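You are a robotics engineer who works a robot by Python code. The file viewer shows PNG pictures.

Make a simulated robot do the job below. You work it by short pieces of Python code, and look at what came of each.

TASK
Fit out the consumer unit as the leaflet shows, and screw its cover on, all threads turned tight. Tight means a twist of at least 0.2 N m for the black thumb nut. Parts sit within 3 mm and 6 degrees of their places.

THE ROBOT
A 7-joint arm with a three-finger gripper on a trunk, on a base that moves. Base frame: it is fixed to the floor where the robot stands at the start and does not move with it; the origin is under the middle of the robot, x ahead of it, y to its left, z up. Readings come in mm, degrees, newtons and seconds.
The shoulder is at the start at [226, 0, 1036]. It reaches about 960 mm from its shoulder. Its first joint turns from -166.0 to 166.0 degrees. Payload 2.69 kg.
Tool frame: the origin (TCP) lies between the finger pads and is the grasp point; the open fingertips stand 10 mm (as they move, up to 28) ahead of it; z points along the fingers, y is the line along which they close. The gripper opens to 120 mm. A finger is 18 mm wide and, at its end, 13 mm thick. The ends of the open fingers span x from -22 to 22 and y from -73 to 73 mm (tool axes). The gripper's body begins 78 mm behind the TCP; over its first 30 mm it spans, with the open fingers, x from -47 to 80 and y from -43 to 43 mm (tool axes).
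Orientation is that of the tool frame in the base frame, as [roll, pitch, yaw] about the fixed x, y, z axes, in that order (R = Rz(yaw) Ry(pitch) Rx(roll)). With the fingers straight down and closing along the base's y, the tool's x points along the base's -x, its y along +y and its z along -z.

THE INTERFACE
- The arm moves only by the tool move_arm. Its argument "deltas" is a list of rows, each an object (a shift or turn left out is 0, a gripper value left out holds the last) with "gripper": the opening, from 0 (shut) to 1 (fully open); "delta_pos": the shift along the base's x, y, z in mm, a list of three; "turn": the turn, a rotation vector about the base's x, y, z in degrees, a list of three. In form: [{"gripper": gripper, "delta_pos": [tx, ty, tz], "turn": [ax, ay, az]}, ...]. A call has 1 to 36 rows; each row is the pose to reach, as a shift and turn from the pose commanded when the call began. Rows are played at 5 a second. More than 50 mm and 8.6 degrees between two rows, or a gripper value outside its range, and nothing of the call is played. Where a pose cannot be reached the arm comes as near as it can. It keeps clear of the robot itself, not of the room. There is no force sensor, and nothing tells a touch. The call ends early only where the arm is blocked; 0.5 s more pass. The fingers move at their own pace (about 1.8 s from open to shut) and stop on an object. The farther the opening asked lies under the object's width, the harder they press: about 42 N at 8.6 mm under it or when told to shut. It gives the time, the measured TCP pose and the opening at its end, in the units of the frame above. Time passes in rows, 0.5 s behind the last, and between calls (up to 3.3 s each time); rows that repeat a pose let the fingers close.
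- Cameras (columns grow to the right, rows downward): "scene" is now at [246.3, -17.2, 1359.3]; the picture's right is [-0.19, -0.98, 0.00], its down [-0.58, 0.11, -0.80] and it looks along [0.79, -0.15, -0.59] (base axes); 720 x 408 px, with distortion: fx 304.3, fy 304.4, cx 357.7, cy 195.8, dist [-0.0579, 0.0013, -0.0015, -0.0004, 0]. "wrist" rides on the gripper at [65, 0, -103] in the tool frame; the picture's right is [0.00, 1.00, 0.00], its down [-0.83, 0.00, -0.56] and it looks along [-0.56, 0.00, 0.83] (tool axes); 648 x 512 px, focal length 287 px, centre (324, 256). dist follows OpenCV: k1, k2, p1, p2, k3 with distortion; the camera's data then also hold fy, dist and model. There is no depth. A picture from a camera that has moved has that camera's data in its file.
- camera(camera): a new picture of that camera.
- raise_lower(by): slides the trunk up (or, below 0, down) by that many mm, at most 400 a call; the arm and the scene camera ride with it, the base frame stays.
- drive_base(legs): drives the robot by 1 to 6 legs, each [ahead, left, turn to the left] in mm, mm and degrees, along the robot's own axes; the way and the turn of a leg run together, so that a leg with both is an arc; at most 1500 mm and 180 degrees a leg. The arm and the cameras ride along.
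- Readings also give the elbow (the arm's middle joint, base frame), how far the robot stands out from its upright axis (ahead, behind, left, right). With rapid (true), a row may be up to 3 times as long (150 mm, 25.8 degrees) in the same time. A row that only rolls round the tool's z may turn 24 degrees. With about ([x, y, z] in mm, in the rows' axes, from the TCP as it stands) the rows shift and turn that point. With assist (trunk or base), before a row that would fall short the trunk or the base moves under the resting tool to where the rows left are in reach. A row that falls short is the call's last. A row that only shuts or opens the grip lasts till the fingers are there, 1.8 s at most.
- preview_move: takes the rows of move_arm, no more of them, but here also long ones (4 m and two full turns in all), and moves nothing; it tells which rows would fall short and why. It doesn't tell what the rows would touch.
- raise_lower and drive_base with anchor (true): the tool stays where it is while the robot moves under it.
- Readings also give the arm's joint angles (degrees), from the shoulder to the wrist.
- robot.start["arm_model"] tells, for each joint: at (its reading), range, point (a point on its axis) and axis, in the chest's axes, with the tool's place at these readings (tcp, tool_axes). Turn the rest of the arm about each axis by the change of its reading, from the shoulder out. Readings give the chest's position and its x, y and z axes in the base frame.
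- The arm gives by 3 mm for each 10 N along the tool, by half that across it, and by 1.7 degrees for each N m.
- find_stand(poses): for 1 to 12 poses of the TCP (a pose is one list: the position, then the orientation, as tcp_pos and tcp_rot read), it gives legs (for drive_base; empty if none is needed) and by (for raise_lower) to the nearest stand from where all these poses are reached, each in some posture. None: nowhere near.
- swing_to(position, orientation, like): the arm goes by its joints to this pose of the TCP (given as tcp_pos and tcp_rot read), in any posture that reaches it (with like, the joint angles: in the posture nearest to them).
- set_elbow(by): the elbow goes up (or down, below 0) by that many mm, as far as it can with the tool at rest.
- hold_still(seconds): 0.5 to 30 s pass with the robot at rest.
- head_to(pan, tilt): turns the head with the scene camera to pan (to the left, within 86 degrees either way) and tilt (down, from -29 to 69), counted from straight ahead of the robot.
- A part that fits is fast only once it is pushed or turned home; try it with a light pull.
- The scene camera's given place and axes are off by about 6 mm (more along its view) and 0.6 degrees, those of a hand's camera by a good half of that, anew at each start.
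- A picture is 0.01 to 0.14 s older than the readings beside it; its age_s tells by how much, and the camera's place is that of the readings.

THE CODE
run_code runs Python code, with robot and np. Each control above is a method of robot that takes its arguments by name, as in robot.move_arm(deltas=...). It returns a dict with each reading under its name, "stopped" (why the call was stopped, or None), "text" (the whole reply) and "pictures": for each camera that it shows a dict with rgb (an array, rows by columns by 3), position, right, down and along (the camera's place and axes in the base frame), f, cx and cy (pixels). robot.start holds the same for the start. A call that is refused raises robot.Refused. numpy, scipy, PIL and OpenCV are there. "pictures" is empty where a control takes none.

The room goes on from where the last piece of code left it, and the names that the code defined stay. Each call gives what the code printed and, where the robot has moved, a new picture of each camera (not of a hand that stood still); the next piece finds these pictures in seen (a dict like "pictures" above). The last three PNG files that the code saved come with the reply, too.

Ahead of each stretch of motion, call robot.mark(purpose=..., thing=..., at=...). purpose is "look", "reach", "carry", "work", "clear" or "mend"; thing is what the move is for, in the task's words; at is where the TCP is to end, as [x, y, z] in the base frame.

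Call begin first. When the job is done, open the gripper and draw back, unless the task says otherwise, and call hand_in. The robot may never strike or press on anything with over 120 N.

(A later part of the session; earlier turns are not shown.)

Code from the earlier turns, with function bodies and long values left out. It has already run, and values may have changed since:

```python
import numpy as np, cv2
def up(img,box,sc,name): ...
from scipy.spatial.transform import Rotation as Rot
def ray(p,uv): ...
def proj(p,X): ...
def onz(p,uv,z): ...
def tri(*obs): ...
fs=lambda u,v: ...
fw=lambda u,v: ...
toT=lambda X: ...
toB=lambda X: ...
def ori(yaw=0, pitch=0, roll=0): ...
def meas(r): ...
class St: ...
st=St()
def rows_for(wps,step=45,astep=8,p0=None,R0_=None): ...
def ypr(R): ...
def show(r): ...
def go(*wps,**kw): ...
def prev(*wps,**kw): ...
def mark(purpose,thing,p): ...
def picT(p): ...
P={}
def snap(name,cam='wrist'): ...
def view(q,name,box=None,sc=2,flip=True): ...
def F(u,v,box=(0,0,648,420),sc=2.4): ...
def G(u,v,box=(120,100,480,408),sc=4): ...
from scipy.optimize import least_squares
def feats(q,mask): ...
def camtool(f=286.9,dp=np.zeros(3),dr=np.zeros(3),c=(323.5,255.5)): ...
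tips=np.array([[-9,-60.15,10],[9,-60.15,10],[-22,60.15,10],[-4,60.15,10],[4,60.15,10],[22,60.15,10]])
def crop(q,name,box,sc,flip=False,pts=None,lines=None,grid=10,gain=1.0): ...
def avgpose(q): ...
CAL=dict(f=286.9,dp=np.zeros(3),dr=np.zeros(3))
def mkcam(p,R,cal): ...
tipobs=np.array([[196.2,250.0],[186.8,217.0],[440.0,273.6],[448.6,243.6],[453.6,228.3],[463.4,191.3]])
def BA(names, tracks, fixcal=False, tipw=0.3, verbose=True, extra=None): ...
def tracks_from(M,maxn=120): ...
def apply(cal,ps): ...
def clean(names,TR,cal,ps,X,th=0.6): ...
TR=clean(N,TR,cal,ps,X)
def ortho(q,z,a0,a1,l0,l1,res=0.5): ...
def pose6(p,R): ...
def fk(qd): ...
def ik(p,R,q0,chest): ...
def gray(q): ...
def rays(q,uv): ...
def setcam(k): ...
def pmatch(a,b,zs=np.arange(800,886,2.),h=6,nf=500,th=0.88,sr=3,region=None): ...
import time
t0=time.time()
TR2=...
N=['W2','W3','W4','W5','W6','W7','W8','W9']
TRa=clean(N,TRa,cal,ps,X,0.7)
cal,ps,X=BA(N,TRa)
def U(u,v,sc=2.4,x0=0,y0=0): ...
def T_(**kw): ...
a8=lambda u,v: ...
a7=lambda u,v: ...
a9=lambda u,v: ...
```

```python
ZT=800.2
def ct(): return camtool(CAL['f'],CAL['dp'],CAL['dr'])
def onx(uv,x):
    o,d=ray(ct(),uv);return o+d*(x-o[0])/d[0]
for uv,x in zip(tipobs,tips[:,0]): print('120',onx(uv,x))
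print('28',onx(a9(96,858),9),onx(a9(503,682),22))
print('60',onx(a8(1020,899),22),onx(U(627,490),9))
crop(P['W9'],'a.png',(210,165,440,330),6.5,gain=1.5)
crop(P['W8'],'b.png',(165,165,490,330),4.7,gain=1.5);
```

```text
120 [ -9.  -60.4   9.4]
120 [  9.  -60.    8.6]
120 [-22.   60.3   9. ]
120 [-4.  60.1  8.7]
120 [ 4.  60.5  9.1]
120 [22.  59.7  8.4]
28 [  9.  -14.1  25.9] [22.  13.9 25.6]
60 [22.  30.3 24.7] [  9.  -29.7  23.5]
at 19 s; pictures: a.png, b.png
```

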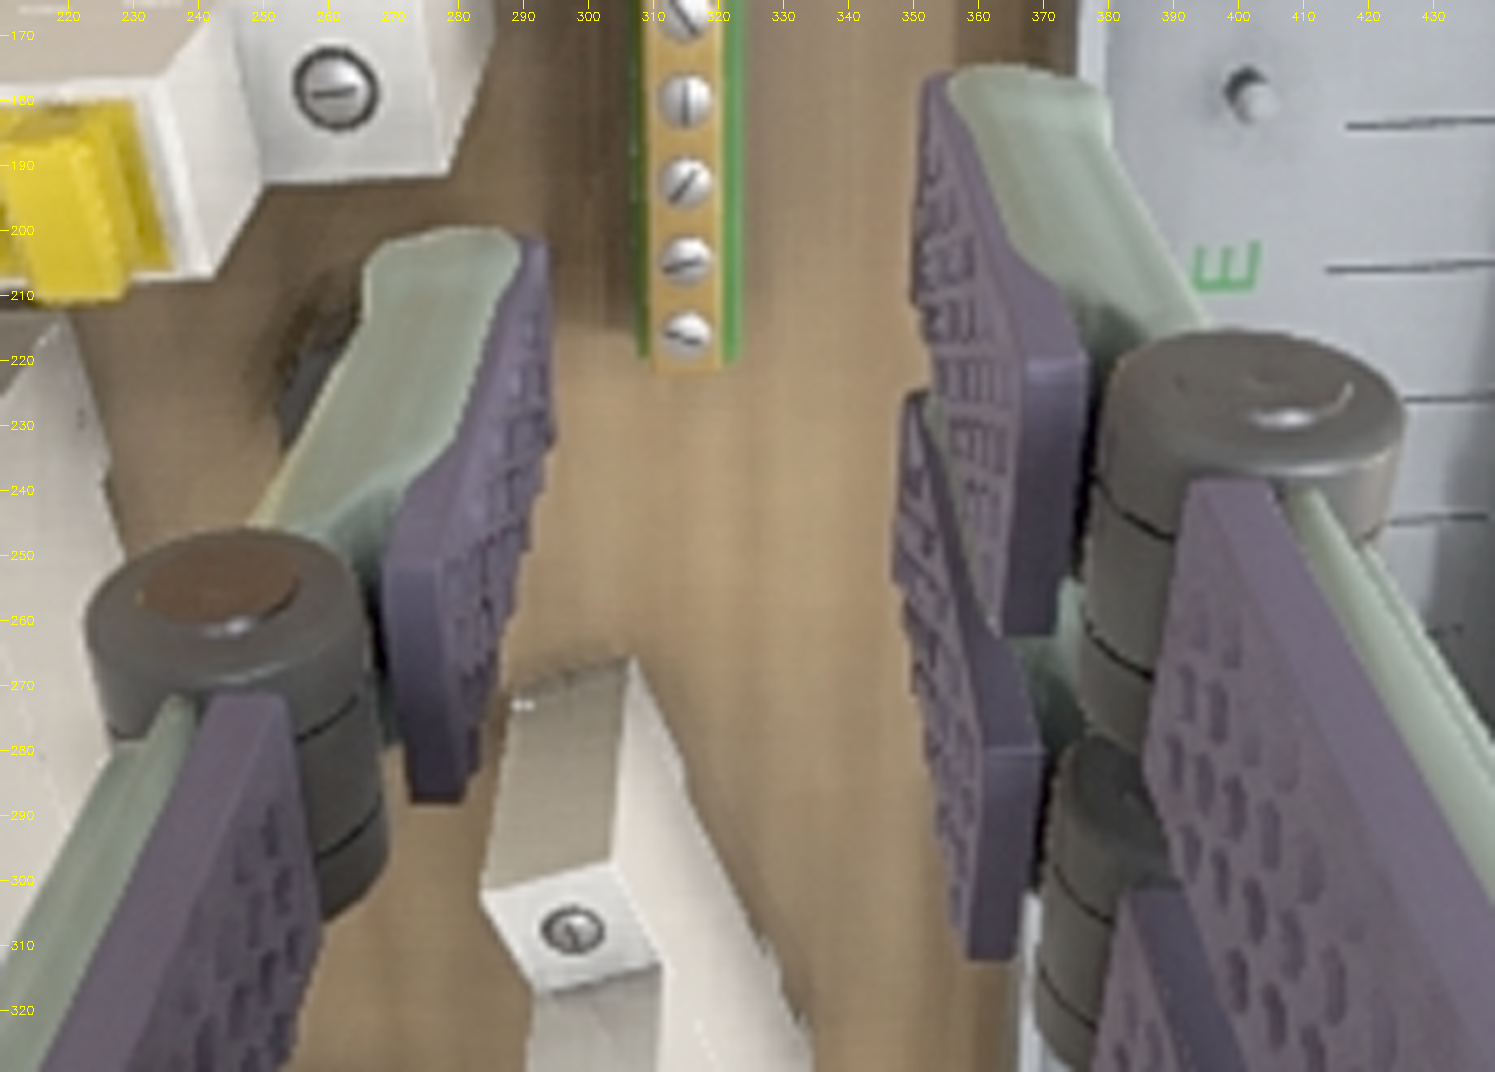

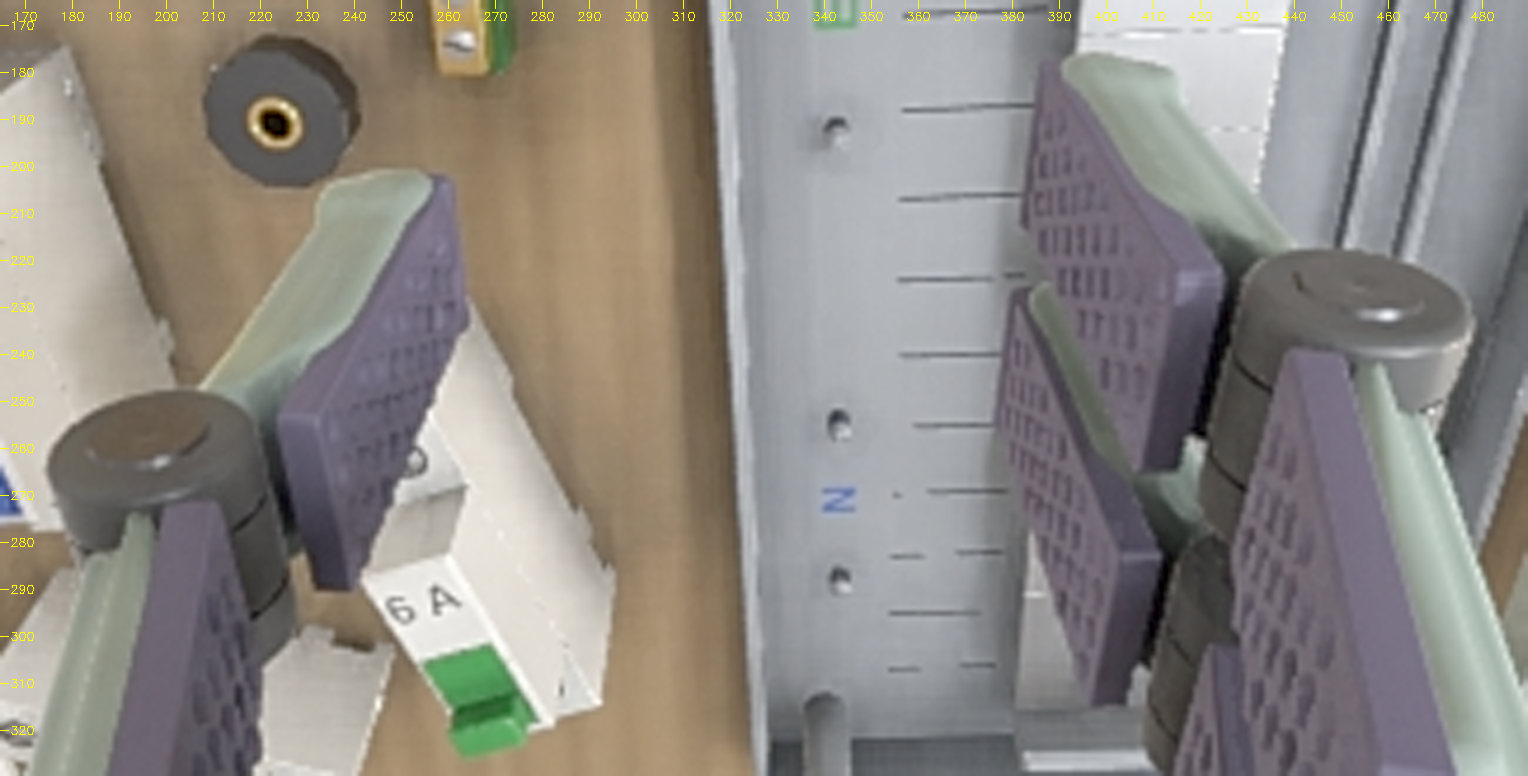

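```python
def tipz(o): return 27.3-(78-np.sqrt(78**2-(o/2-11)**2))
print('yellow front',onz(P['W9'],U(683,352),ZT),onz(P['W9'],U(686,415),ZT))
print('yellow shoulder',T_(W9=U(667,460),W8=U(531,348)),T_(W9=U(668,391),W8=U(528,278)))
print('yellow nose',T_(W9=U(583,497),W8=U(440,373)),T_(W9=U(393,508),W8=U(270,381)),T_(W9=U(366,434),W8=U(246,306)))
print(P['W9']['pose'][0],ypr(P['W9']['pose'][1]),st.p)
for k in ('W8','W9'): print(P[k]['pose'][0],P[k]['tcp'])
```

```text
yellow front [948.1 164.4 800.2] [949.4 183.1 800.2]
yellow shoulder ([949.97, 182.67, 838.26], [0.28, 0.28]) ([947.38, 164.95, 836.25], [0.77, 0.77])
yellow nose ([967.33, 182.87, 860.53], [0.19, 0.19]) ([1011.76, 182.63, 862.87], [0.02, 0.02]) ([1012.3, 165.17, 860.17], [0.76, 0.76])
[922.1 183.1 904.6] [87.2 -0.   0.1] [922. 183. 905.]
[879.9 204.3 940.4] [879.6 203.7 940.5]
[922.1 183.1 904.6] [921.5 181.9 905.4]
at 19 s; pictures: none, as the robot has not moved
```

```python
bc=np.array([926.55,182.15]);bd=np.array([0.054,0.9985])
g=np.r_[bc+12*bd,840.7]
mark('reach','green earth bar',g)
go(dict(p=g+[0,0,30],R=ori(86.9),g=18,n=2),dict(p=g,step=15),dict(g=0))
snap('W10')
crop(P['W10'],'a.png',(200,60,450,330),4.5,gain=1.2);
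```

```text
t 20.8 T [926.  195.  840.7] ypr [86.8  0.1  0.1] err [-1.2  0.9  0. ] open 8.2 J [-83.3, 101.5, 92.2, 109.8, 79.8, 84.1, 67.6] elb [ 586.4  314.3 1109.9] stop None
at 21 s; pictures: scene, wrist, a.png
```

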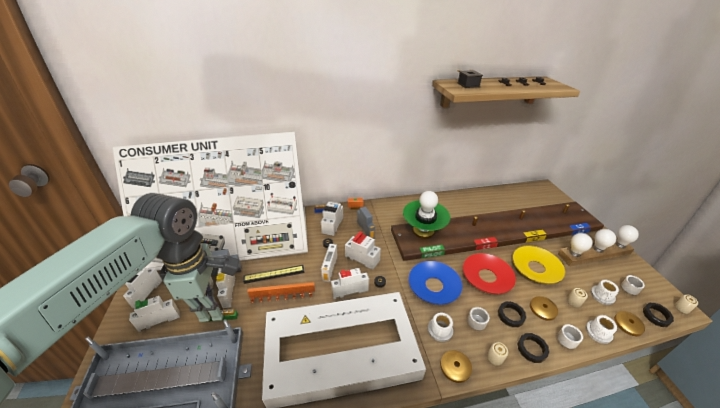

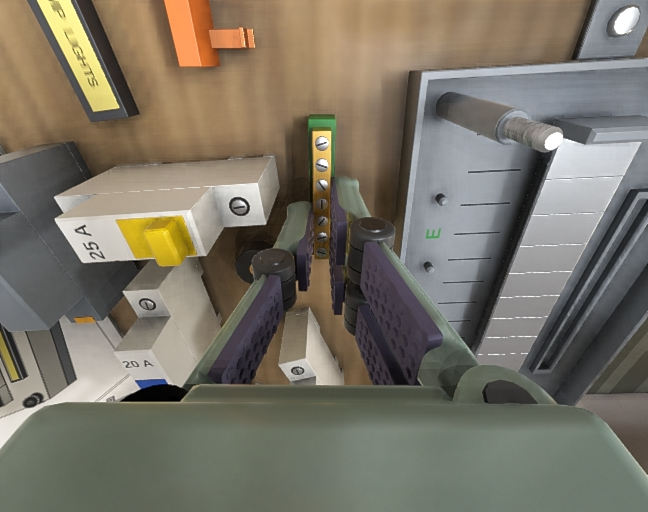

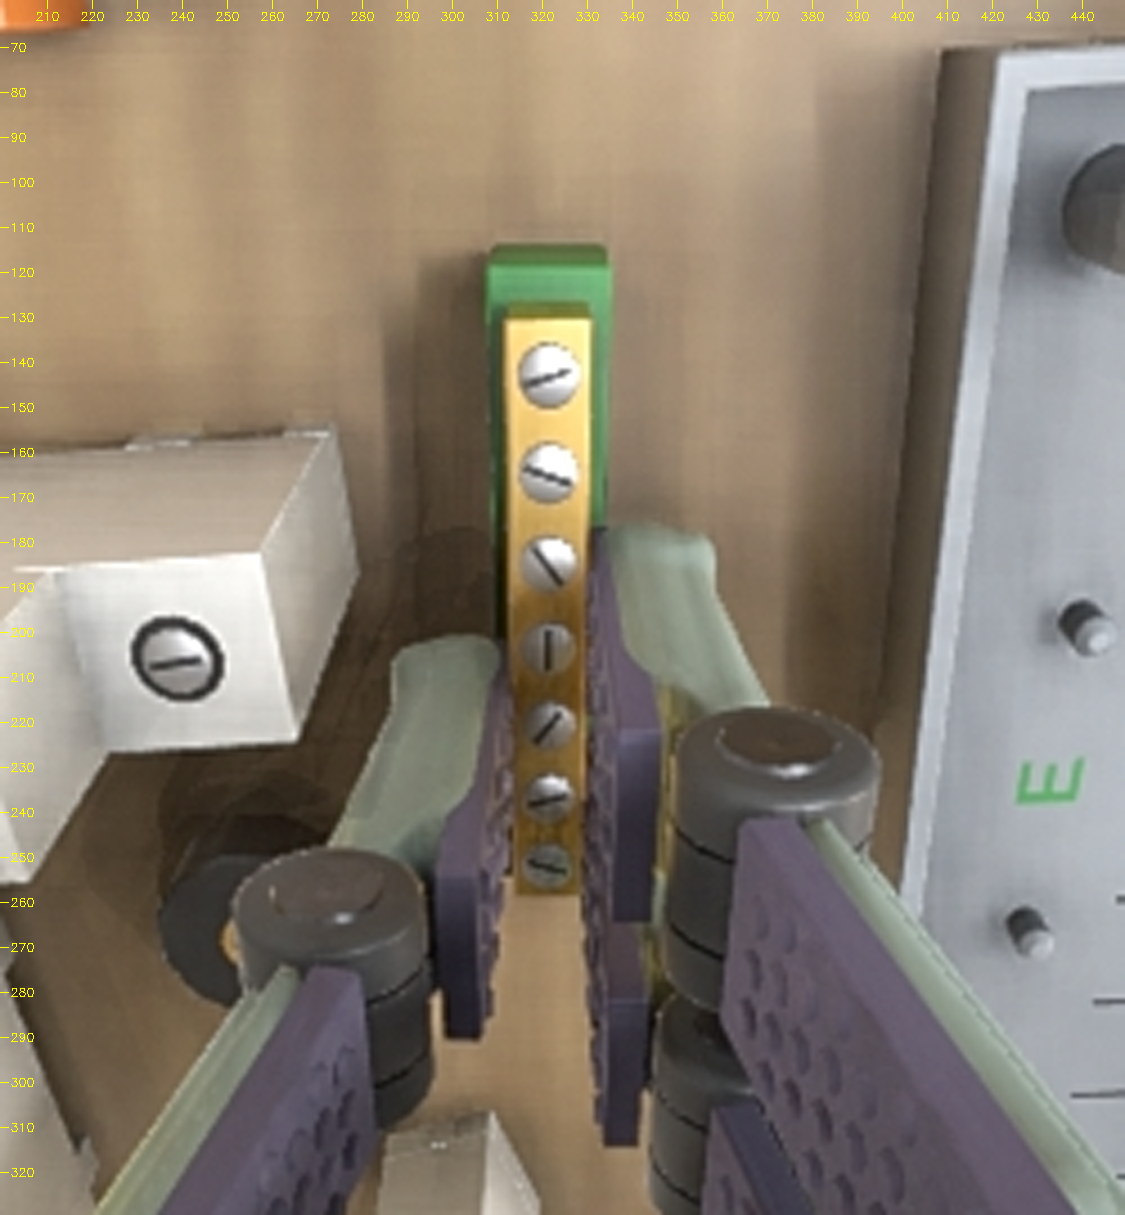

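```python
from scipy.ndimage import map_coordinates,gaussian_filter
def B(x0,x1,y0,y1,z0,z1): return (np.array([x0,y0,z0],float),np.array([x1,y1,z1],float))
def box_edges(b,skip=()):
    lo,hi=b;E=[]
    for ax in range(3):
        o=[i for i in range(3) if i!=ax]
        for s0 in (0,1):
            for s1 in (0,1):
                p=lo.copy();p[o[0]]=(lo,hi)[s0][o[0]];p[o[1]]=(lo,hi)[s1][o[1]];q=p.copy();q[ax]=hi[ax]
                if 'bot' in skip and ax!=2 and p[2]==lo[2]: continue
                if 'vert' in skip and ax==2: continue
                E.append((p,q,'s'))
    return E
def hit(o,X,b,eps=0.25):
    lo,hi=b;d=X-o
    with np.errstate(divide='ignore',invalid='ignore'):
        t0=(lo+eps-o)/d;t1=(hi-eps-o)/d
    tn=np.minimum(t0,t1).max(1);tf=np.maximum(t0,t1).min(1)
    return (tn<tf)&(tn<1)&(tf>0)
def finger_boxes(o,m=1.0):
    t=tipz(o);h=o/2;bs=[]
    for (x0,x1,sg) in ((-9,9,-1),(-22,-4,1),(4,22,1)):
        ys=sorted([sg*(h-0.3),sg*(h+13+m)]);bs.append(B(x0-m,x1+m,*ys,t-40,t+m))
        ys=sorted([sg*(h+3),sg*(h+21+m)]);bs.append(B(x0-2-m,x1+2+m,*ys,t-52,t-30))
        for k in range(5):
            f=(k+.5)/5;yc=(h+11)*(1-f)+22*f;z0=(t-42)*(1-f)+(-85)*f
            ys=sorted([sg*(yc-13),sg*(yc+14)]);bs.append(B(x0-m,x1+m,*ys,z0-12,z0+12))
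    return bs
def smooth(q):
    if 'sm' not in q: q['sm']=np.stack([gaussian_filter(q['rgb'][...,c].astype(np.float32),0.5) for c in range(3)])
    return q['sm']
def find_edges(q,uv,n,kind,rng):
    S=smooth(q);t=np.c_[-n[:,1],n[:,0]];ds=np.arange(-rng-1.5,rng+1.51,0.25)
    pr=0
    for k in (-1,0,1):
        pts=uv[:,None]+ds[None,:,None]*n[:,None]+k*t[:,None]
        pr=pr+np.stack([map_coordinates(S[c],[pts[...,1],pts[...,0]],order=1,mode='nearest') for c in range(3)],-1)/3
    g=np.linalg.norm(pr[:,8:-4]-pr[:,4:-8],axis=-1)
    lum=pr.mean(-1);rd=np.abs((lum[:,12:]+lum[:,:-12])/2-lum[:,6:-6])*1.7
    g=np.where((kind=='d')[:,None],rd,g);d=ds[6:-6]
    pk=np.zeros_like(g,bool);pk[:,1:-1]=(g[:,1:-1]>=g[:,2:])&(g[:,1:-1]>g[:,:-2])
    sc=np.sqrt(g)*pk*np.exp(-0.5*(d/(rng*0.8))**2);j=sc.argmax(1).clip(1,len(d)-2);i=np.arange(len(j))
    a,b,c=g[i,j-1],g[i,j],g[i,j+1];den=a-2*b+c;off=np.where(den<-1e-6,0.5*(a-c)/np.minimum(den,-1e-6),0).clip(-1,1)
    ok=(sc.max(1)>0)&(b>6)
    return d[j]+0.25*off,np.minimum(b/25,1)*ok
def Rz(a): return Rot.from_euler('z',a,degrees=True).as_matrix()
def visible(q,Xw,solids):
    vis=np.ones(len(Xw),bool)
    for (p,R,bs) in solids:
        o=(q['position']-p)@R;Xl=(Xw-p)@R
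        for b in bs: vis&=~hit(o,Xl,b)
    return vis
def edge_fit(x0,sig,scene,rngs=(4,3,2,1.5,1.5),ds=2.0,out=False):
    # scene(x) -> list of (cam, [(p,R,edges)], solids)
    x=np.array(x0,float);xp=x.copy();sig=np.array(sig,float);free=sig>0
    for rng in rngs:
        obs=[]
        for vi,(q,objs,solids) in enumerate(scene(x)):
            for oi,(p,R,E) in enumerate(objs):
                ei=[];ts=[]
                for j,e in enumerate(E):
                    Ln=np.linalg.norm(e[1]-e[0]);m=int(np.clip((Ln-1.5)/ds,1,30));ei+=[j]*m;ts+=list((0.75+(np.arange(m)+.5)/m*(Ln-1.5))/Ln)
                ei=np.array(ei);ts=np.array(ts)[:,None];E0=np.array([e[0] for e in E]);E1=np.array([e[1] for e in E]);kd=np.array([e[2] for e in E])[ei]
                Xw=(E0[ei]*(1-ts)+E1[ei]*ts)@R.T+p;D=(E1-E0)[ei]@R.T;D/=np.linalg.norm(D,axis=1)[:,None]
                uv=proj(q,Xw);t=proj(q,Xw+0.2*D)-uv;tl=np.linalg.norm(t,axis=1);t/=tl[:,None]+1e-9;n=np.c_[t[:,1],-t[:,0]]
                H,W=q['rgb'].shape[:2]
                ok=visible(q,Xw,solids)&(uv[:,0]>4)&(uv[:,0]<W-4)&(uv[:,1]>4)&(uv[:,1]<380)&((Xw-q['position'])@q['along']>20)
                if not ok.any(): continue
                d,w=find_edges(q,uv[ok],n[ok],kd[ok],rng)
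                w=w*np.minimum(1,np.sqrt(tl[ok]/0.2*ds/2.5))
                obs.append((vi,oi,ei[ok],ts[ok],uv[ok]+d[:,None]*n[ok],n[ok],w))
        def res(z,raw=False):
            xx=x.copy();xx[free]=z;sc=scene(xx);o=[]
            for vi,oi,ei,ts,m,n,w in obs:
                q=sc[vi][0];p,R,E=sc[vi][1][oi];E0=np.array([e[0] for e in E]);E1=np.array([e[1] for e in E])
                e=((proj(q,(E0[ei]*(1-ts)+E1[ei]*ts)@R.T+p)-m)*n).sum(1)
                c=max(0.45,rng*0.3)
                o.append(e[w>0.3] if raw else np.sign(e)*np.sqrt(np.log1p((e/c)**2))*c/0.6*np.sqrt(w))
            return np.concatenate(o) if raw else np.concatenate(o+[(z-xp[free])/sig[free]])
        so=least_squares(res,x[free],diff_step=None,x_scale=1.0,max_nfev=15,method='lm' );x[free]=so.x
    e=res(x[free],True);sd=np.zeros(len(x));sd[free]=np.sqrt(np.diag(np.linalg.inv(so.jac.T@so.jac)))
    edge_fit.info=(len(e),round(float(np.median(np.abs(e))),2));edge_fit.sd=sd
    return x
def overlay(q,objs,solids,name,box=None,sc=None,gain=1.2,pad=25,flip=False,rot=0):
    lines=[];allp=[]
    for p,R,E in objs:
        for e in E:
            Ln=np.linalg.norm(e[1]-e[0]);m=max(2,int(Ln/0.6));t=np.linspace(0,1,m)[:,None];Xw=(e[0]*(1-t)+e[1]*t)@R.T+p
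            v=visible(q,Xw,solids)&((Xw-q['position'])@q['along']>20);uv=proj(q,Xw);allp.append(uv[v])
            lines+=[(uv[i],uv[i+1]) for i in range(0,m-1,2) if v[i] and v[i+1]]
    if box is None:
        a=np.concatenate(allp);box=(max(0,a[:,0].min()-pad),max(0,a[:,1].min()-pad),min(648,a[:,0].max()+pad),min(400,a[:,1].max()+pad))
    if sc is None: sc=min(1400/(box[2]-box[0]),1000/(box[3]-box[1]),9)
    return crop(q,name,box,sc,lines=lines,gain=gain,grid=0 if flip else 20,flip=flip)
V=lambda *a:np.array(a,float)
def tray_model(d):
    zf,zr,zrim,hw,hl,rw,t1,sx,sw,sl,sz,sy=d
    E=[]
    for k in range(13): E.append((V(t1-21,-108+18*k,zf),V(t1,-108+18*k,zf),'d'))
    for k in (1,2,3,4,5,6,7,8,10): E.append((V(-rw,-108+18*k,zr),V(rw,-108+18*k,zr),'d'))
    for sg in (-1,1):
        E.append((V(sg*rw,-108,zr),V(sg*rw,108,zr),'s'))
        for w in (0,3):
            E.append((V(sg*(hw-w),-hl+3,zrim),V(sg*(hw-w),hl-3,zrim),'s'));E.append((V(-hw+3,sg*(hl-w),zrim),V(hw-3,sg*(hl-w),zrim),'s'))
    bs=[B(-rw,rw,-108,108,zf,zr)]
    for sg in (-1,1):
        bs.append(B(*sorted([sg*hw,sg*(hw-3)]),-hl,hl,0,zrim));bs.append(B(-hw,hw,*sorted([sg*hl,sg*(hl-3)]),0,zrim))
        bs.append(B(-21,21,*sorted([sg*108.3,sg*115]),0,33))
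        for s2 in (-1,1): bs.append(B(sg*62-6,sg*62+6,s2*121-6,s2*121+6,0,75))
    return E,bs
TD=[3.2,18.8,18.2,80,135,17.5,46,0,0,0,0,0]
def hand_solid(q): return (q['pose'][0],q['pose'][1],finger_boxes(q['open']))
for k,o in dict(W2=120,W3=120,W4=120,W5=120,W6=120,W7=120,W8=60,W9=28,W10=8.2).items(): P[k]['open']=o
def shifted(q,dx):
    p,R=q['pose'];p2=p+dx[:3];R2=Rot.from_rotvec(dx[3:6],degrees=True).as_matrix()@R
    c=dict(q);c.update(mkcam(p2,R2,CAL));c['pose']=(p2,R2);return c
setcam('W10')
for k in P:
    if k[0]=='W': smooth(P[k])
NV=['W3','W6','W7','W8','W9','W10']
def sc_tray(x):
    E,bs=tray_model(list(x[4:11])+[0]*5);p=x[:3];R=Rz(x[3]);o=[]
    for i,k in enumerate(NV):
        q=shifted(P[k],x[11+6*i:17+6*i]);o.append((q,[(p,R,E)],[(p,R,bs),hand_solid(q)]))
    return o
t0=time.time()
x=edge_fit([805.5,267,ZT,0]+TD[:7]+[0]*36,[2,2,0,1,1,1,1,1,1,1,0]+[.15,.15,.2,.03,.03,.03]*5+[.5,.5,.5,.07,.07,.07],sc_tray,rngs=(3,2,1.5),ds=3)
print(time.time()-t0,edge_fit.info,np.round(x[:11],2).tolist());print(np.round(x[11:].reshape(-1,6),2).tolist())
xt=x
for n,i in (('a.png',2),('b.png',5)): overlay(*sc_tray(x)[i],n)
```

```text
1.7337453365325928 (1545, 0.18) [805.39, 266.82, 800.2, 0.1, 3.24, 18.61, 18.86, 79.98, 135.07, 17.52, 46.0]
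[[0.16, -0.02, -0.05, -0.01, -0.02, -0.01], [0.06, 0.11, -0.23, -0.01, -0.01, -0.0], [0.1, 0.09, -0.17, 0.0, -0.01, -0.01], [0.1, -0.16, 0.09, -0.01, -0.01, 0.0], [-0.31, 0.02, 0.25, 0.01, 0.03, 0.02], [-1.17, -0.35, 0.51, 0.01, 0.04, 0.02]]
at 21 s; pictures: a.png, b.png
```

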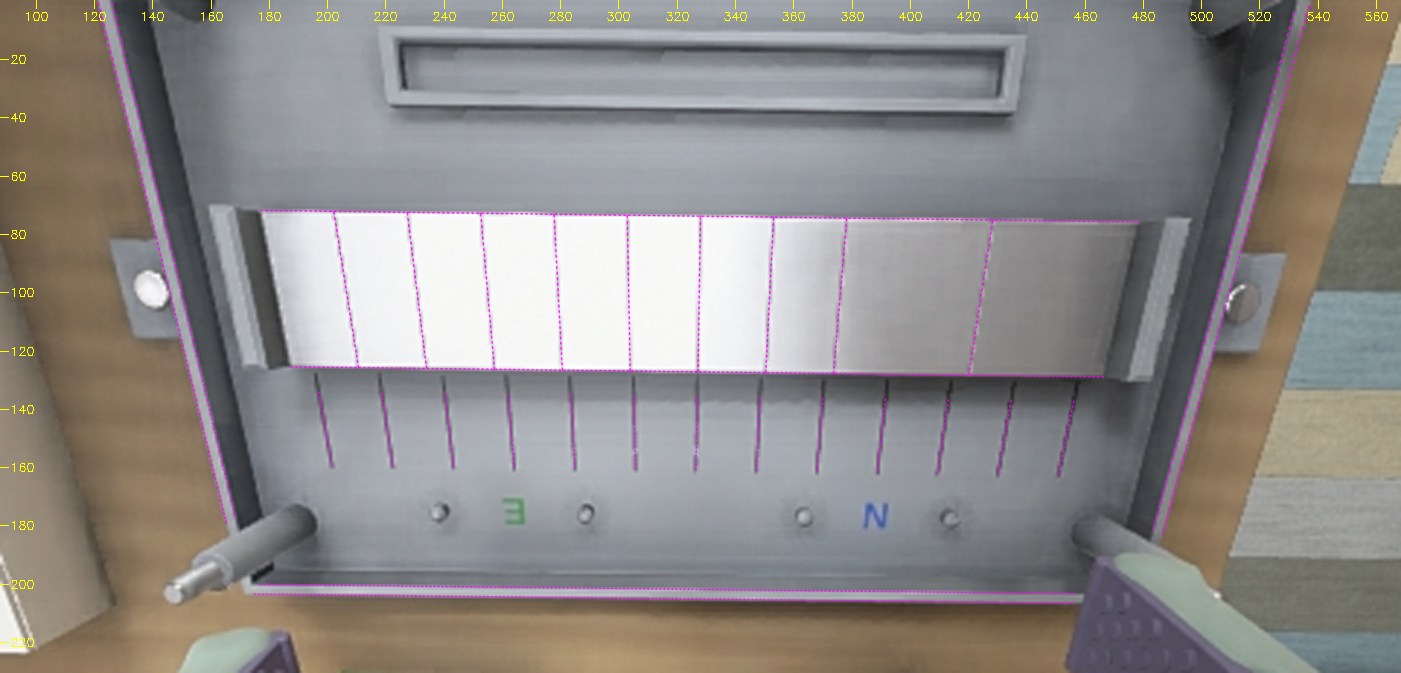

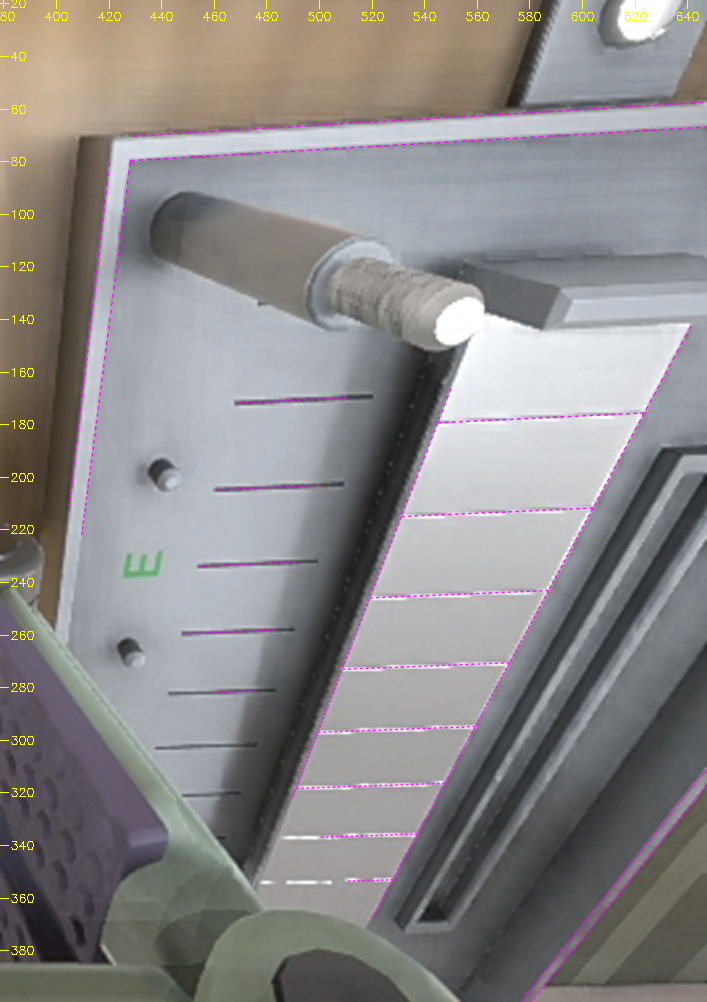

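```python
TP=xt[:3].copy();TRm=Rz(xt[3]);TD=list(xt[4:11])+[0]*5
for i,k in enumerate(NV): P[k].update(shifted(P[k],xt[11+6*i:17+6*i]))
TE,TB=tray_model(TD)
def tw(*v): return TP+TRm@V(*v)
def tl(X): return (np.array(X)-TP)@TRm
print([tl(onz(P['W7'],U(*u,1401/480,90,0),ZT+7)) for u in ((380,28),(1024,36),(1017,112),(387,103),(400,42),(1005,50),(1000,99),(404,91))])
def slot_model(d):
    cx,cy,hx,hy,w,z=d
    return [e for e in box_edges(B(cx-hx,cx+hx,cy-hy,cy+hy,0,z),('bot','vert'))+box_edges(B(cx-hx-w,cx+hx+w,cy-hy-w,cy+hy+w,0,z),('bot','vert'))]
crop(P['W8'],'a.png',(420,110,520,250),7,gain=1.2)
crop(P['W7'],'b.png',(205,0,325,50),10,gain=1.2)
BAR_B=[B(-6,6,-35,35,0,12),B(-4,4,-32,32,12,21)]
BAR_E=box_edges(BAR_B[0])+box_edges(BAR_B[1],('bot',))
def inhand(q,E,bs,p0,R0h,sig=(2,.6,.5,.5,.5,.7),rngs=(4,3,2,1.5)):
    # pose of part in tool frame
    c=dict(q);c.update(ct());fb=finger_boxes(q['open'],0.3)
    def sc(x):
        p=p0+x[:3];R=Rot.from_rotvec(x[3:],degrees=True).as_matrix()@R0h
        return [(c,[(p,R,E)],[(p,R,bs),(np.zeros(3),np.eye(3),fb)])]
    x=edge_fit(np.zeros(6),sig,sc,rngs=rngs,ds=1.5);s_=sc(x)[0]
    print('inhand d',np.round(x,2).tolist(),'sd',np.round(edge_fit.sd,2).tolist(),edge_fit.info)
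    return s_[1][0][0],s_[1][0][1],s_
def rel(tp,tR,p,R): return (p-tp)@tR,tR.T@R
hp,hR=rel(st.p,st.R,V(*bc,ZT),Rz(-3.1))
hp,hR,s_=inhand(P['W10'],BAR_E,BAR_B,hp,hR);print(hp)
overlay(*s_,'c.png');
```

```text
[array([-55.2, -75.1,   7. ]), array([-55.4,  77.2,   7. ]), array([-40.9,  78.5,   7. ]), array([-40.9, -75.6,   7. ]), array([-52.6, -70.7,   7. ]), array([-52.7,  73.2,   7. ]), array([-43.4,  73.8,   7. ]), array([-43.3, -71.1,   7. ])]
inhand d [-0.32, -0.09, -0.07, -0.21, 0.44, -0.07] sd [0.15, 0.12, 0.32, 0.34, 0.34, 0.13] (115, 0.26)
[11.7 -0.1 40.4]
at 21 s; pictures: a.png, b.png, c.png
```

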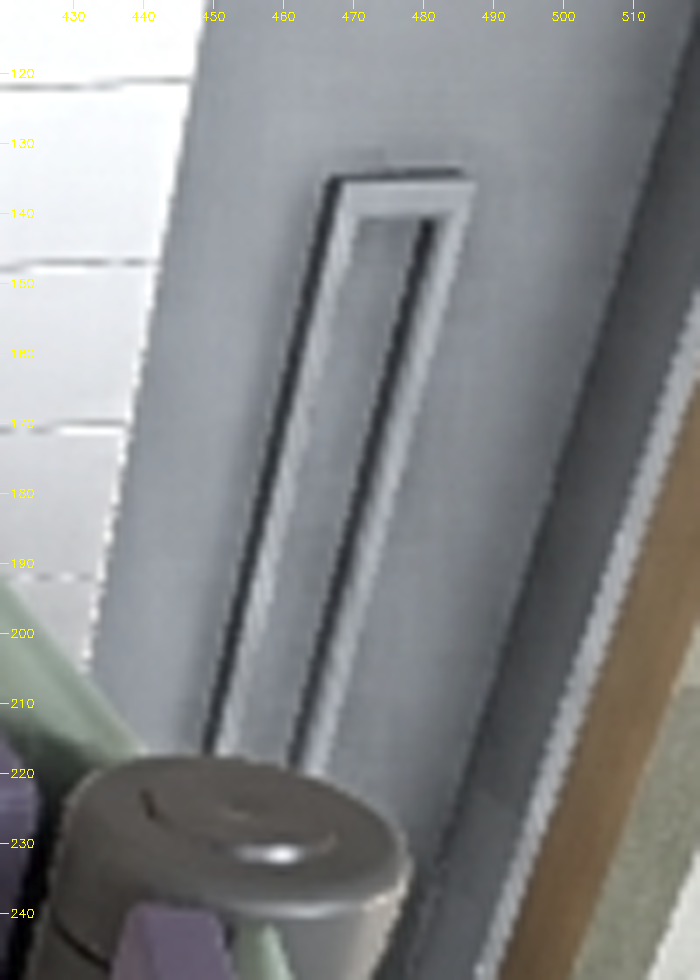

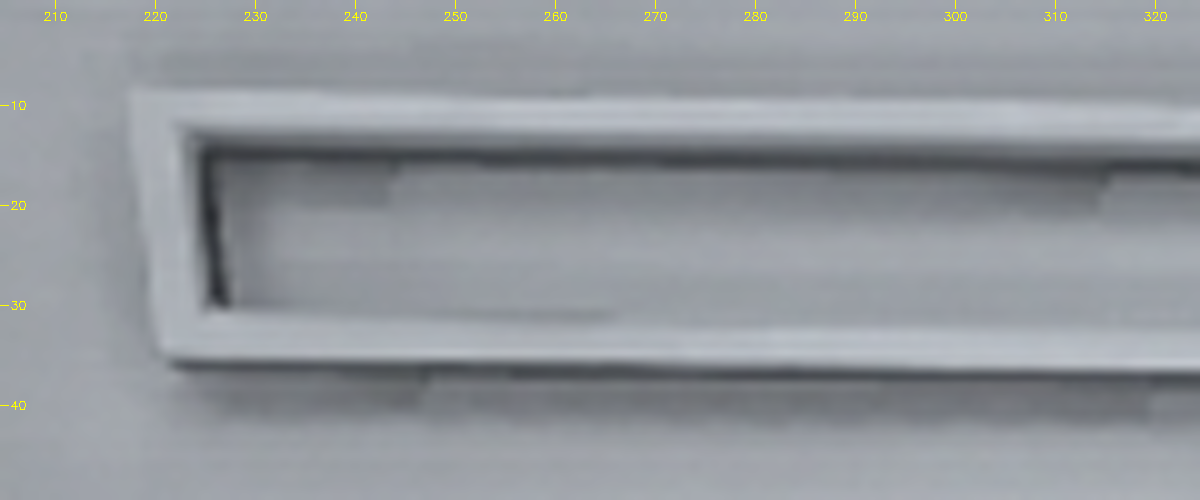

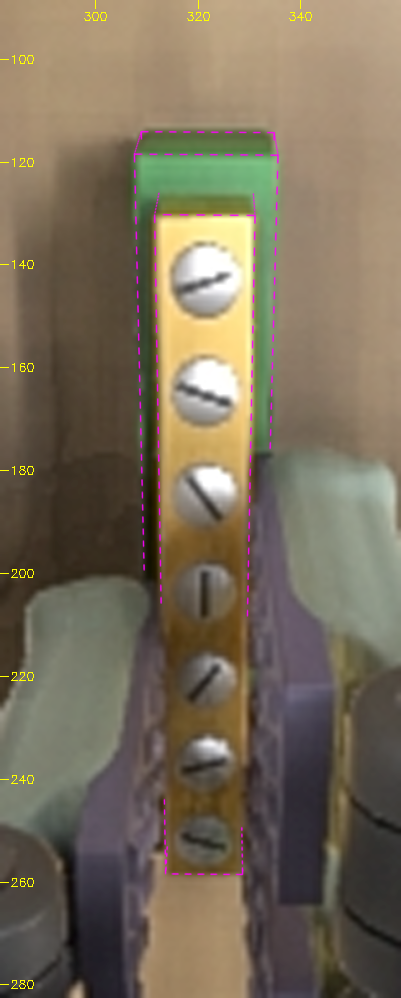

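```python
def tool_for(pp,pR,hp,hR):
    R=pR@hR.T;return pp-R@hp,R
def locate(q,extra=[],solids=[],sig=(.7,.7,.7,.08,.08,.08),rngs=(4,2.5,1.5),tray=True):
    def sc(x):
        c=shifted(q,x);objs=([(TP,TRm,TE)] if tray else [])+extra
        sol=[(TP,TRm,TB),hand_solid(c)]+solids
        if st.held is not None:
            hp,hR,bs=st.held;p,R=c['pose'];sol.append((p+R@hp,R@hR,[(b[0]-1,b[1]+1) for b in bs]))
        return [(c,objs,sol)]
    x=edge_fit(np.zeros(6),sig,sc,rngs=rngs,ds=3);s_=sc(x)[0];q.update(s_[0])
    print('loc-cmd',np.round(q['pose'][0]-st.p,2).tolist(),'rot',np.round(Rot.from_matrix(q['pose'][1]@st.R.T).as_rotvec(degrees=True),2).tolist(),'sd',np.round(edge_fit.sd[:3],2).tolist(),edge_fit.info)
    return s_
nW=[10]
def look():
    nW[0]+=1;k='W%d'%nW[0];snap(k);q=setcam(k);q['open']=st.r['opening'];q['cmd']=(st.p.copy(),st.R.copy());smooth(q);print(k,end=' ');return q
hR=ori(90).T@np.eye(3)
st.held=(hp,hR,BAR_B)
tp,tR=tool_for(tw(58,-55,3.2),TRm,hp,hR)
mark('carry','green earth bar',tp)
go(dict(p=st.p+[0,0,28],n=2),dict(p=tp+[0,0,26],R=tR,n=3),dict(p=tp+[0,0,9],n=2))
q=look();s_=locate(q);overlay(*s_,'a.png')
hp2,hR2,s2=inhand(q,BAR_E,BAR_B,hp,hR);print(hp2)
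print('bar in tray',tl(q['pose'][0]+q['pose'][1]@hp2))
```

```text
t 22.7 T [863.5 223.8 851.8] ypr [90.1 -0.2 -0.1] err [ 0.1  0.2 -1. ] open 8.2 J [-95.0, 102.4, 89.7, 117.1, 78.6, 84.5, 68.6] elb [ 515.7  325.1 1110.2] stop None
W11 loc-cmd [0.4, 0.43, -1.33] rot [-0.24, -0.12, -0.1] sd [0.08, 0.09, 0.15] (143, 0.17)
inhand d [-0.23, -0.06, 0.26, -0.05, 0.23, -0.09] sd [0.18, 0.12, 0.33, 0.35, 0.36, 0.13] (113, 0.32)
[11.5 -0.1 40.7]
bar in tray [ 58.5 -54.5  10.7]
at 23 s; pictures: scene, wrist, a.png
```

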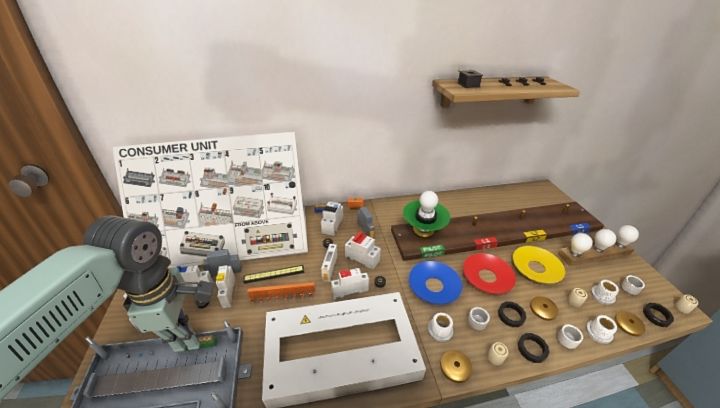

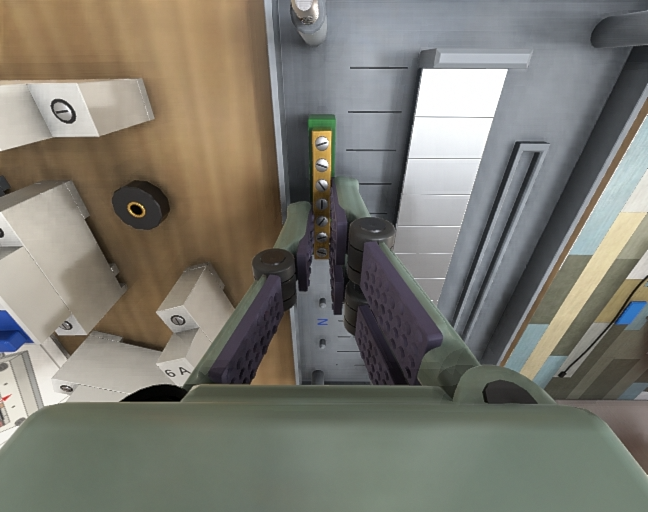

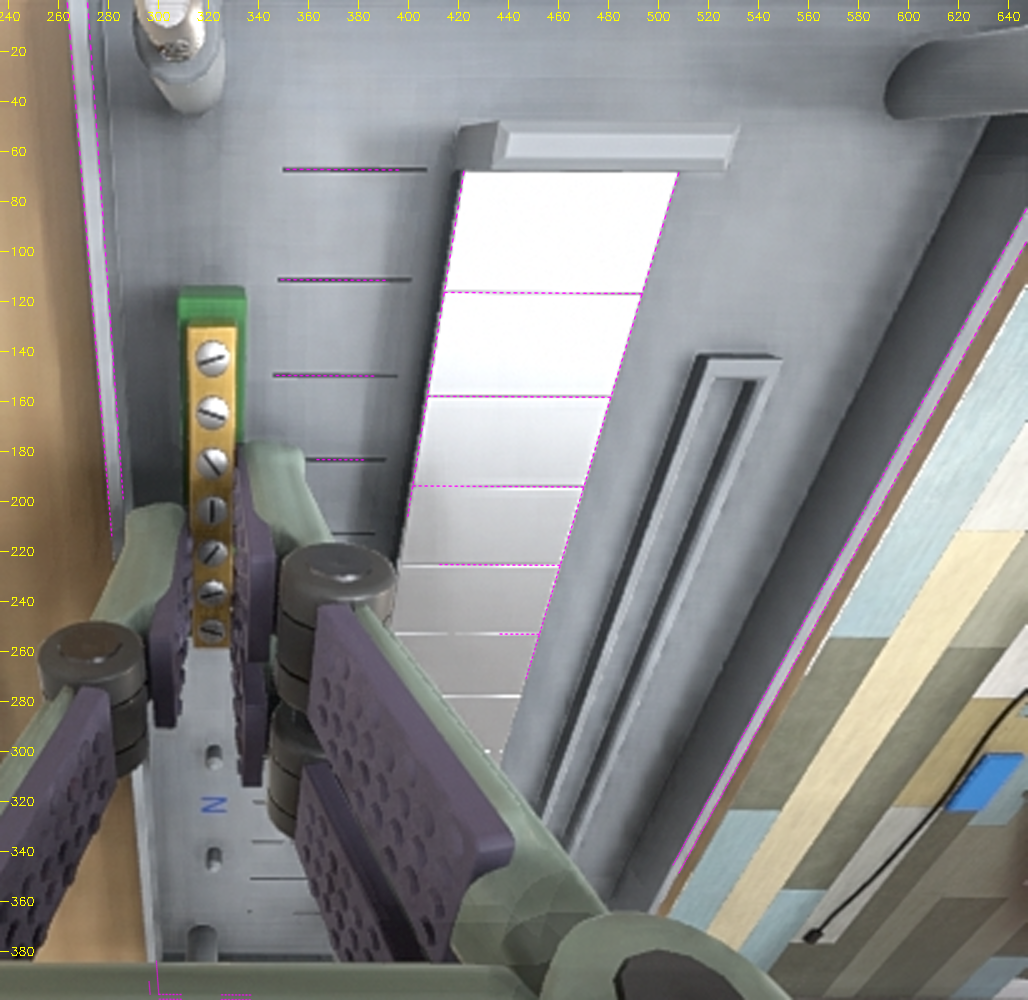

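```python
hp=(hp+hp2)/2
def where(q,E,bs,hp,hR,**kw):
    h2,R2,s2=inhand(q,E,bs,hp,hR,**kw);p,R=q['pose']
    pt=tl(p+R@h2);rv=Rot.from_matrix(TRm.T@R@R2).as_rotvec(degrees=True)
    print('part in tray',np.round(pt,2).tolist(),'rot',np.round(rv,2).tolist(),'hp',np.round(h2,2).tolist());return pt,rv,h2,R2,s2
seat=st.p+[-0.5,-0.5,-7.4]
mark('work','green earth bar',seat)
go(dict(p=seat+[0,0,5.5]),dict(p=seat+[0,0,-4],step=3))
q=look();s_=locate(q,sig=(1,1,3,.2,.2,.2));where(q,BAR_E,BAR_B,hp,hR);overlay(*s_,'a.png');
```

```text
t 23.8 T [862.5 223.1 845.5] ypr [90.  -0.  -0.1] err [-0.3  0.   4.1] open 8.2 J [-94.8, 102.0, 90.6, 117.4, 79.6, 84.0, 68.1] elb [ 517.7  324.7 1109.5] stop None
W12 loc-cmd [0.43, 0.54, 3.35] rot [-0.05, -0.1, -0.07] sd [0.09, 0.12, 0.2] (138, 0.1)
inhand d [0.01, 0.01, 0.03, -0.2, 0.28, -0.02] sd [0.16, 0.12, 0.33, 0.35, 0.36, 0.12] (115, 0.25)
part in tray [58.01, -54.89, 3.99] rot [-0.33, 0.1, -0.05] hp [11.58, -0.11, 40.59]
at 24 s; pictures: scene, wrist, a.png
```

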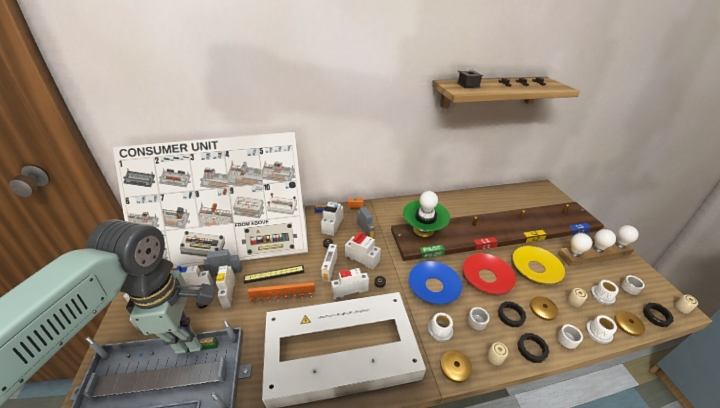

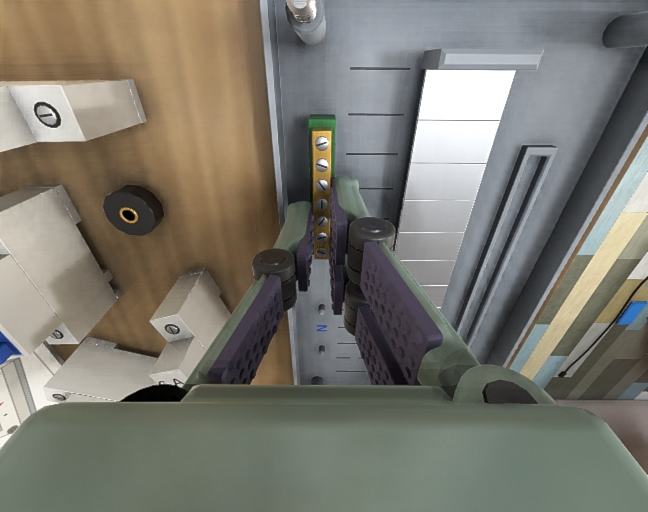

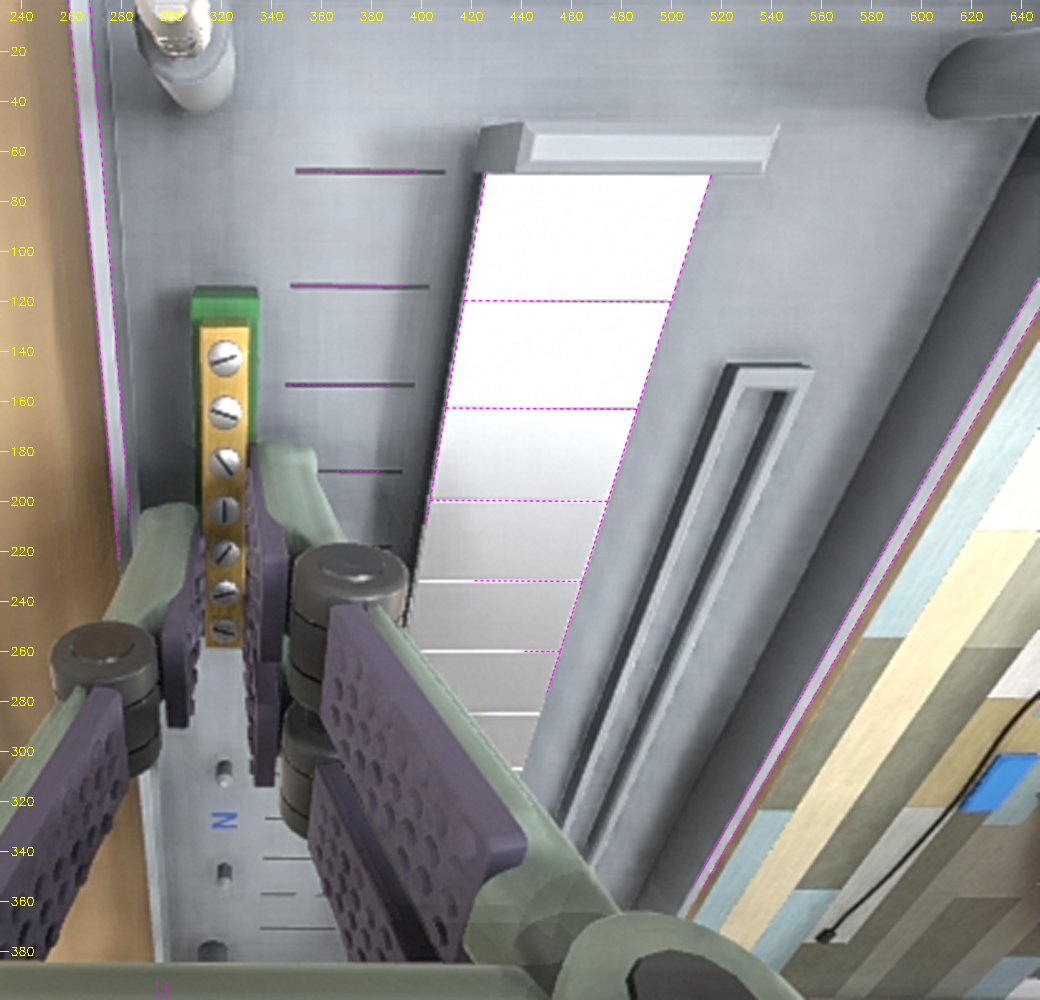

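```python
go(dict(p=seat+[0,0,-8.5],step=3))
q=look();s_=locate(q,sig=(1,1,3,.2,.2,.2));where(q,BAR_E,BAR_B,hp,hR)
go(dict(p=seat+[0,0,2.2],step=6))
q=look();s_=locate(q,sig=(1,1,3,.2,.2,.2));where(q,BAR_E,BAR_B,hp,hR);
```

```text
t 24.5 T [862.5 223.2 845.4] ypr [90.  -0.  -0.1] err [-0.4  0.1  8.5] open 8.2 J [-94.7, 101.9, 90.6, 117.3, 79.6, 84.0, 68.2] elb [ 518.4  324.8 1113.3] stop None
W13 loc-cmd [0.47, 0.58, 7.81] rot [-0.08, -0.07, -0.06] sd [0.1, 0.12, 0.2] (139, 0.12)
inhand d [-0.02, -0.04, 0.07, -0.06, 0.29, -0.02] sd [0.17, 0.12, 0.33, 0.35, 0.35, 0.12] (112, 0.26)
part in tray [58.07, -54.84, 3.92] rot [-0.36, -0.01, -0.04] hp [11.54, -0.16, 40.63]
t 25.2 T [862.6 223.2 845.5] ypr [90. -0.  0.] err [-0.2  0.1 -2.1] open 8.2 J [-94.8, 102.1, 90.4, 117.5, 79.5, 84.1, 68.1] elb [ 518.8  325.6 1112.8] stop None
W14 loc-cmd [0.51, 0.57, -2.93] rot [-0.05, 0.05, -0.02] sd [0.1, 0.12, 0.2] (139, 0.14)
inhand d [0.0, 0.0, 0.02, -0.09, 0.28, 0.02] sd [0.16, 0.12, 0.33, 0.35, 0.36, 0.12] (113, 0.27)
part in tray [58.0, -54.85, 3.93] rot [-0.33, 0.14, -0.04] hp [11.57, -0.12, 40.57]
at 25 s; pictures: scene, wrist
```

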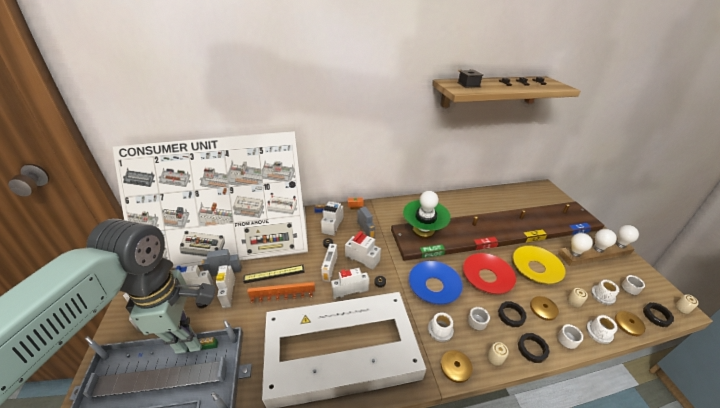

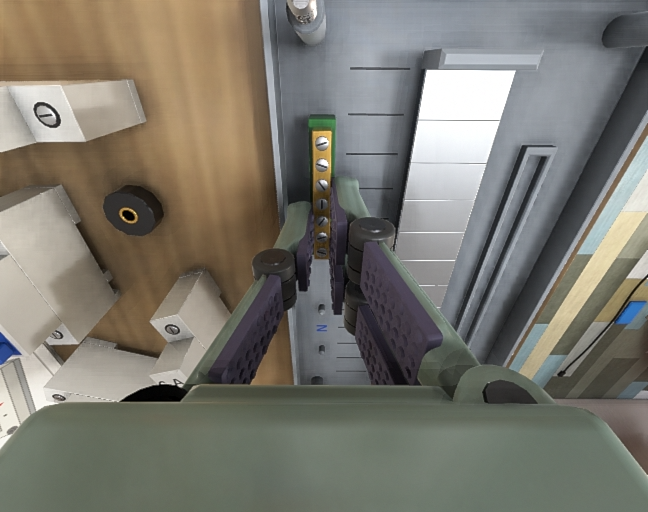

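```python
crop(P['W9'],'a.png',(195,0,295,100),9,gain=1.1)
crop(P['W3'],'b.png',(80,110,265,180),8,gain=1.1)
crop(P['W2'],'c.png',(350,145,515,210),9,gain=1.1);
```

```text
at 25 s; pictures: a.png, b.png, c.png
```

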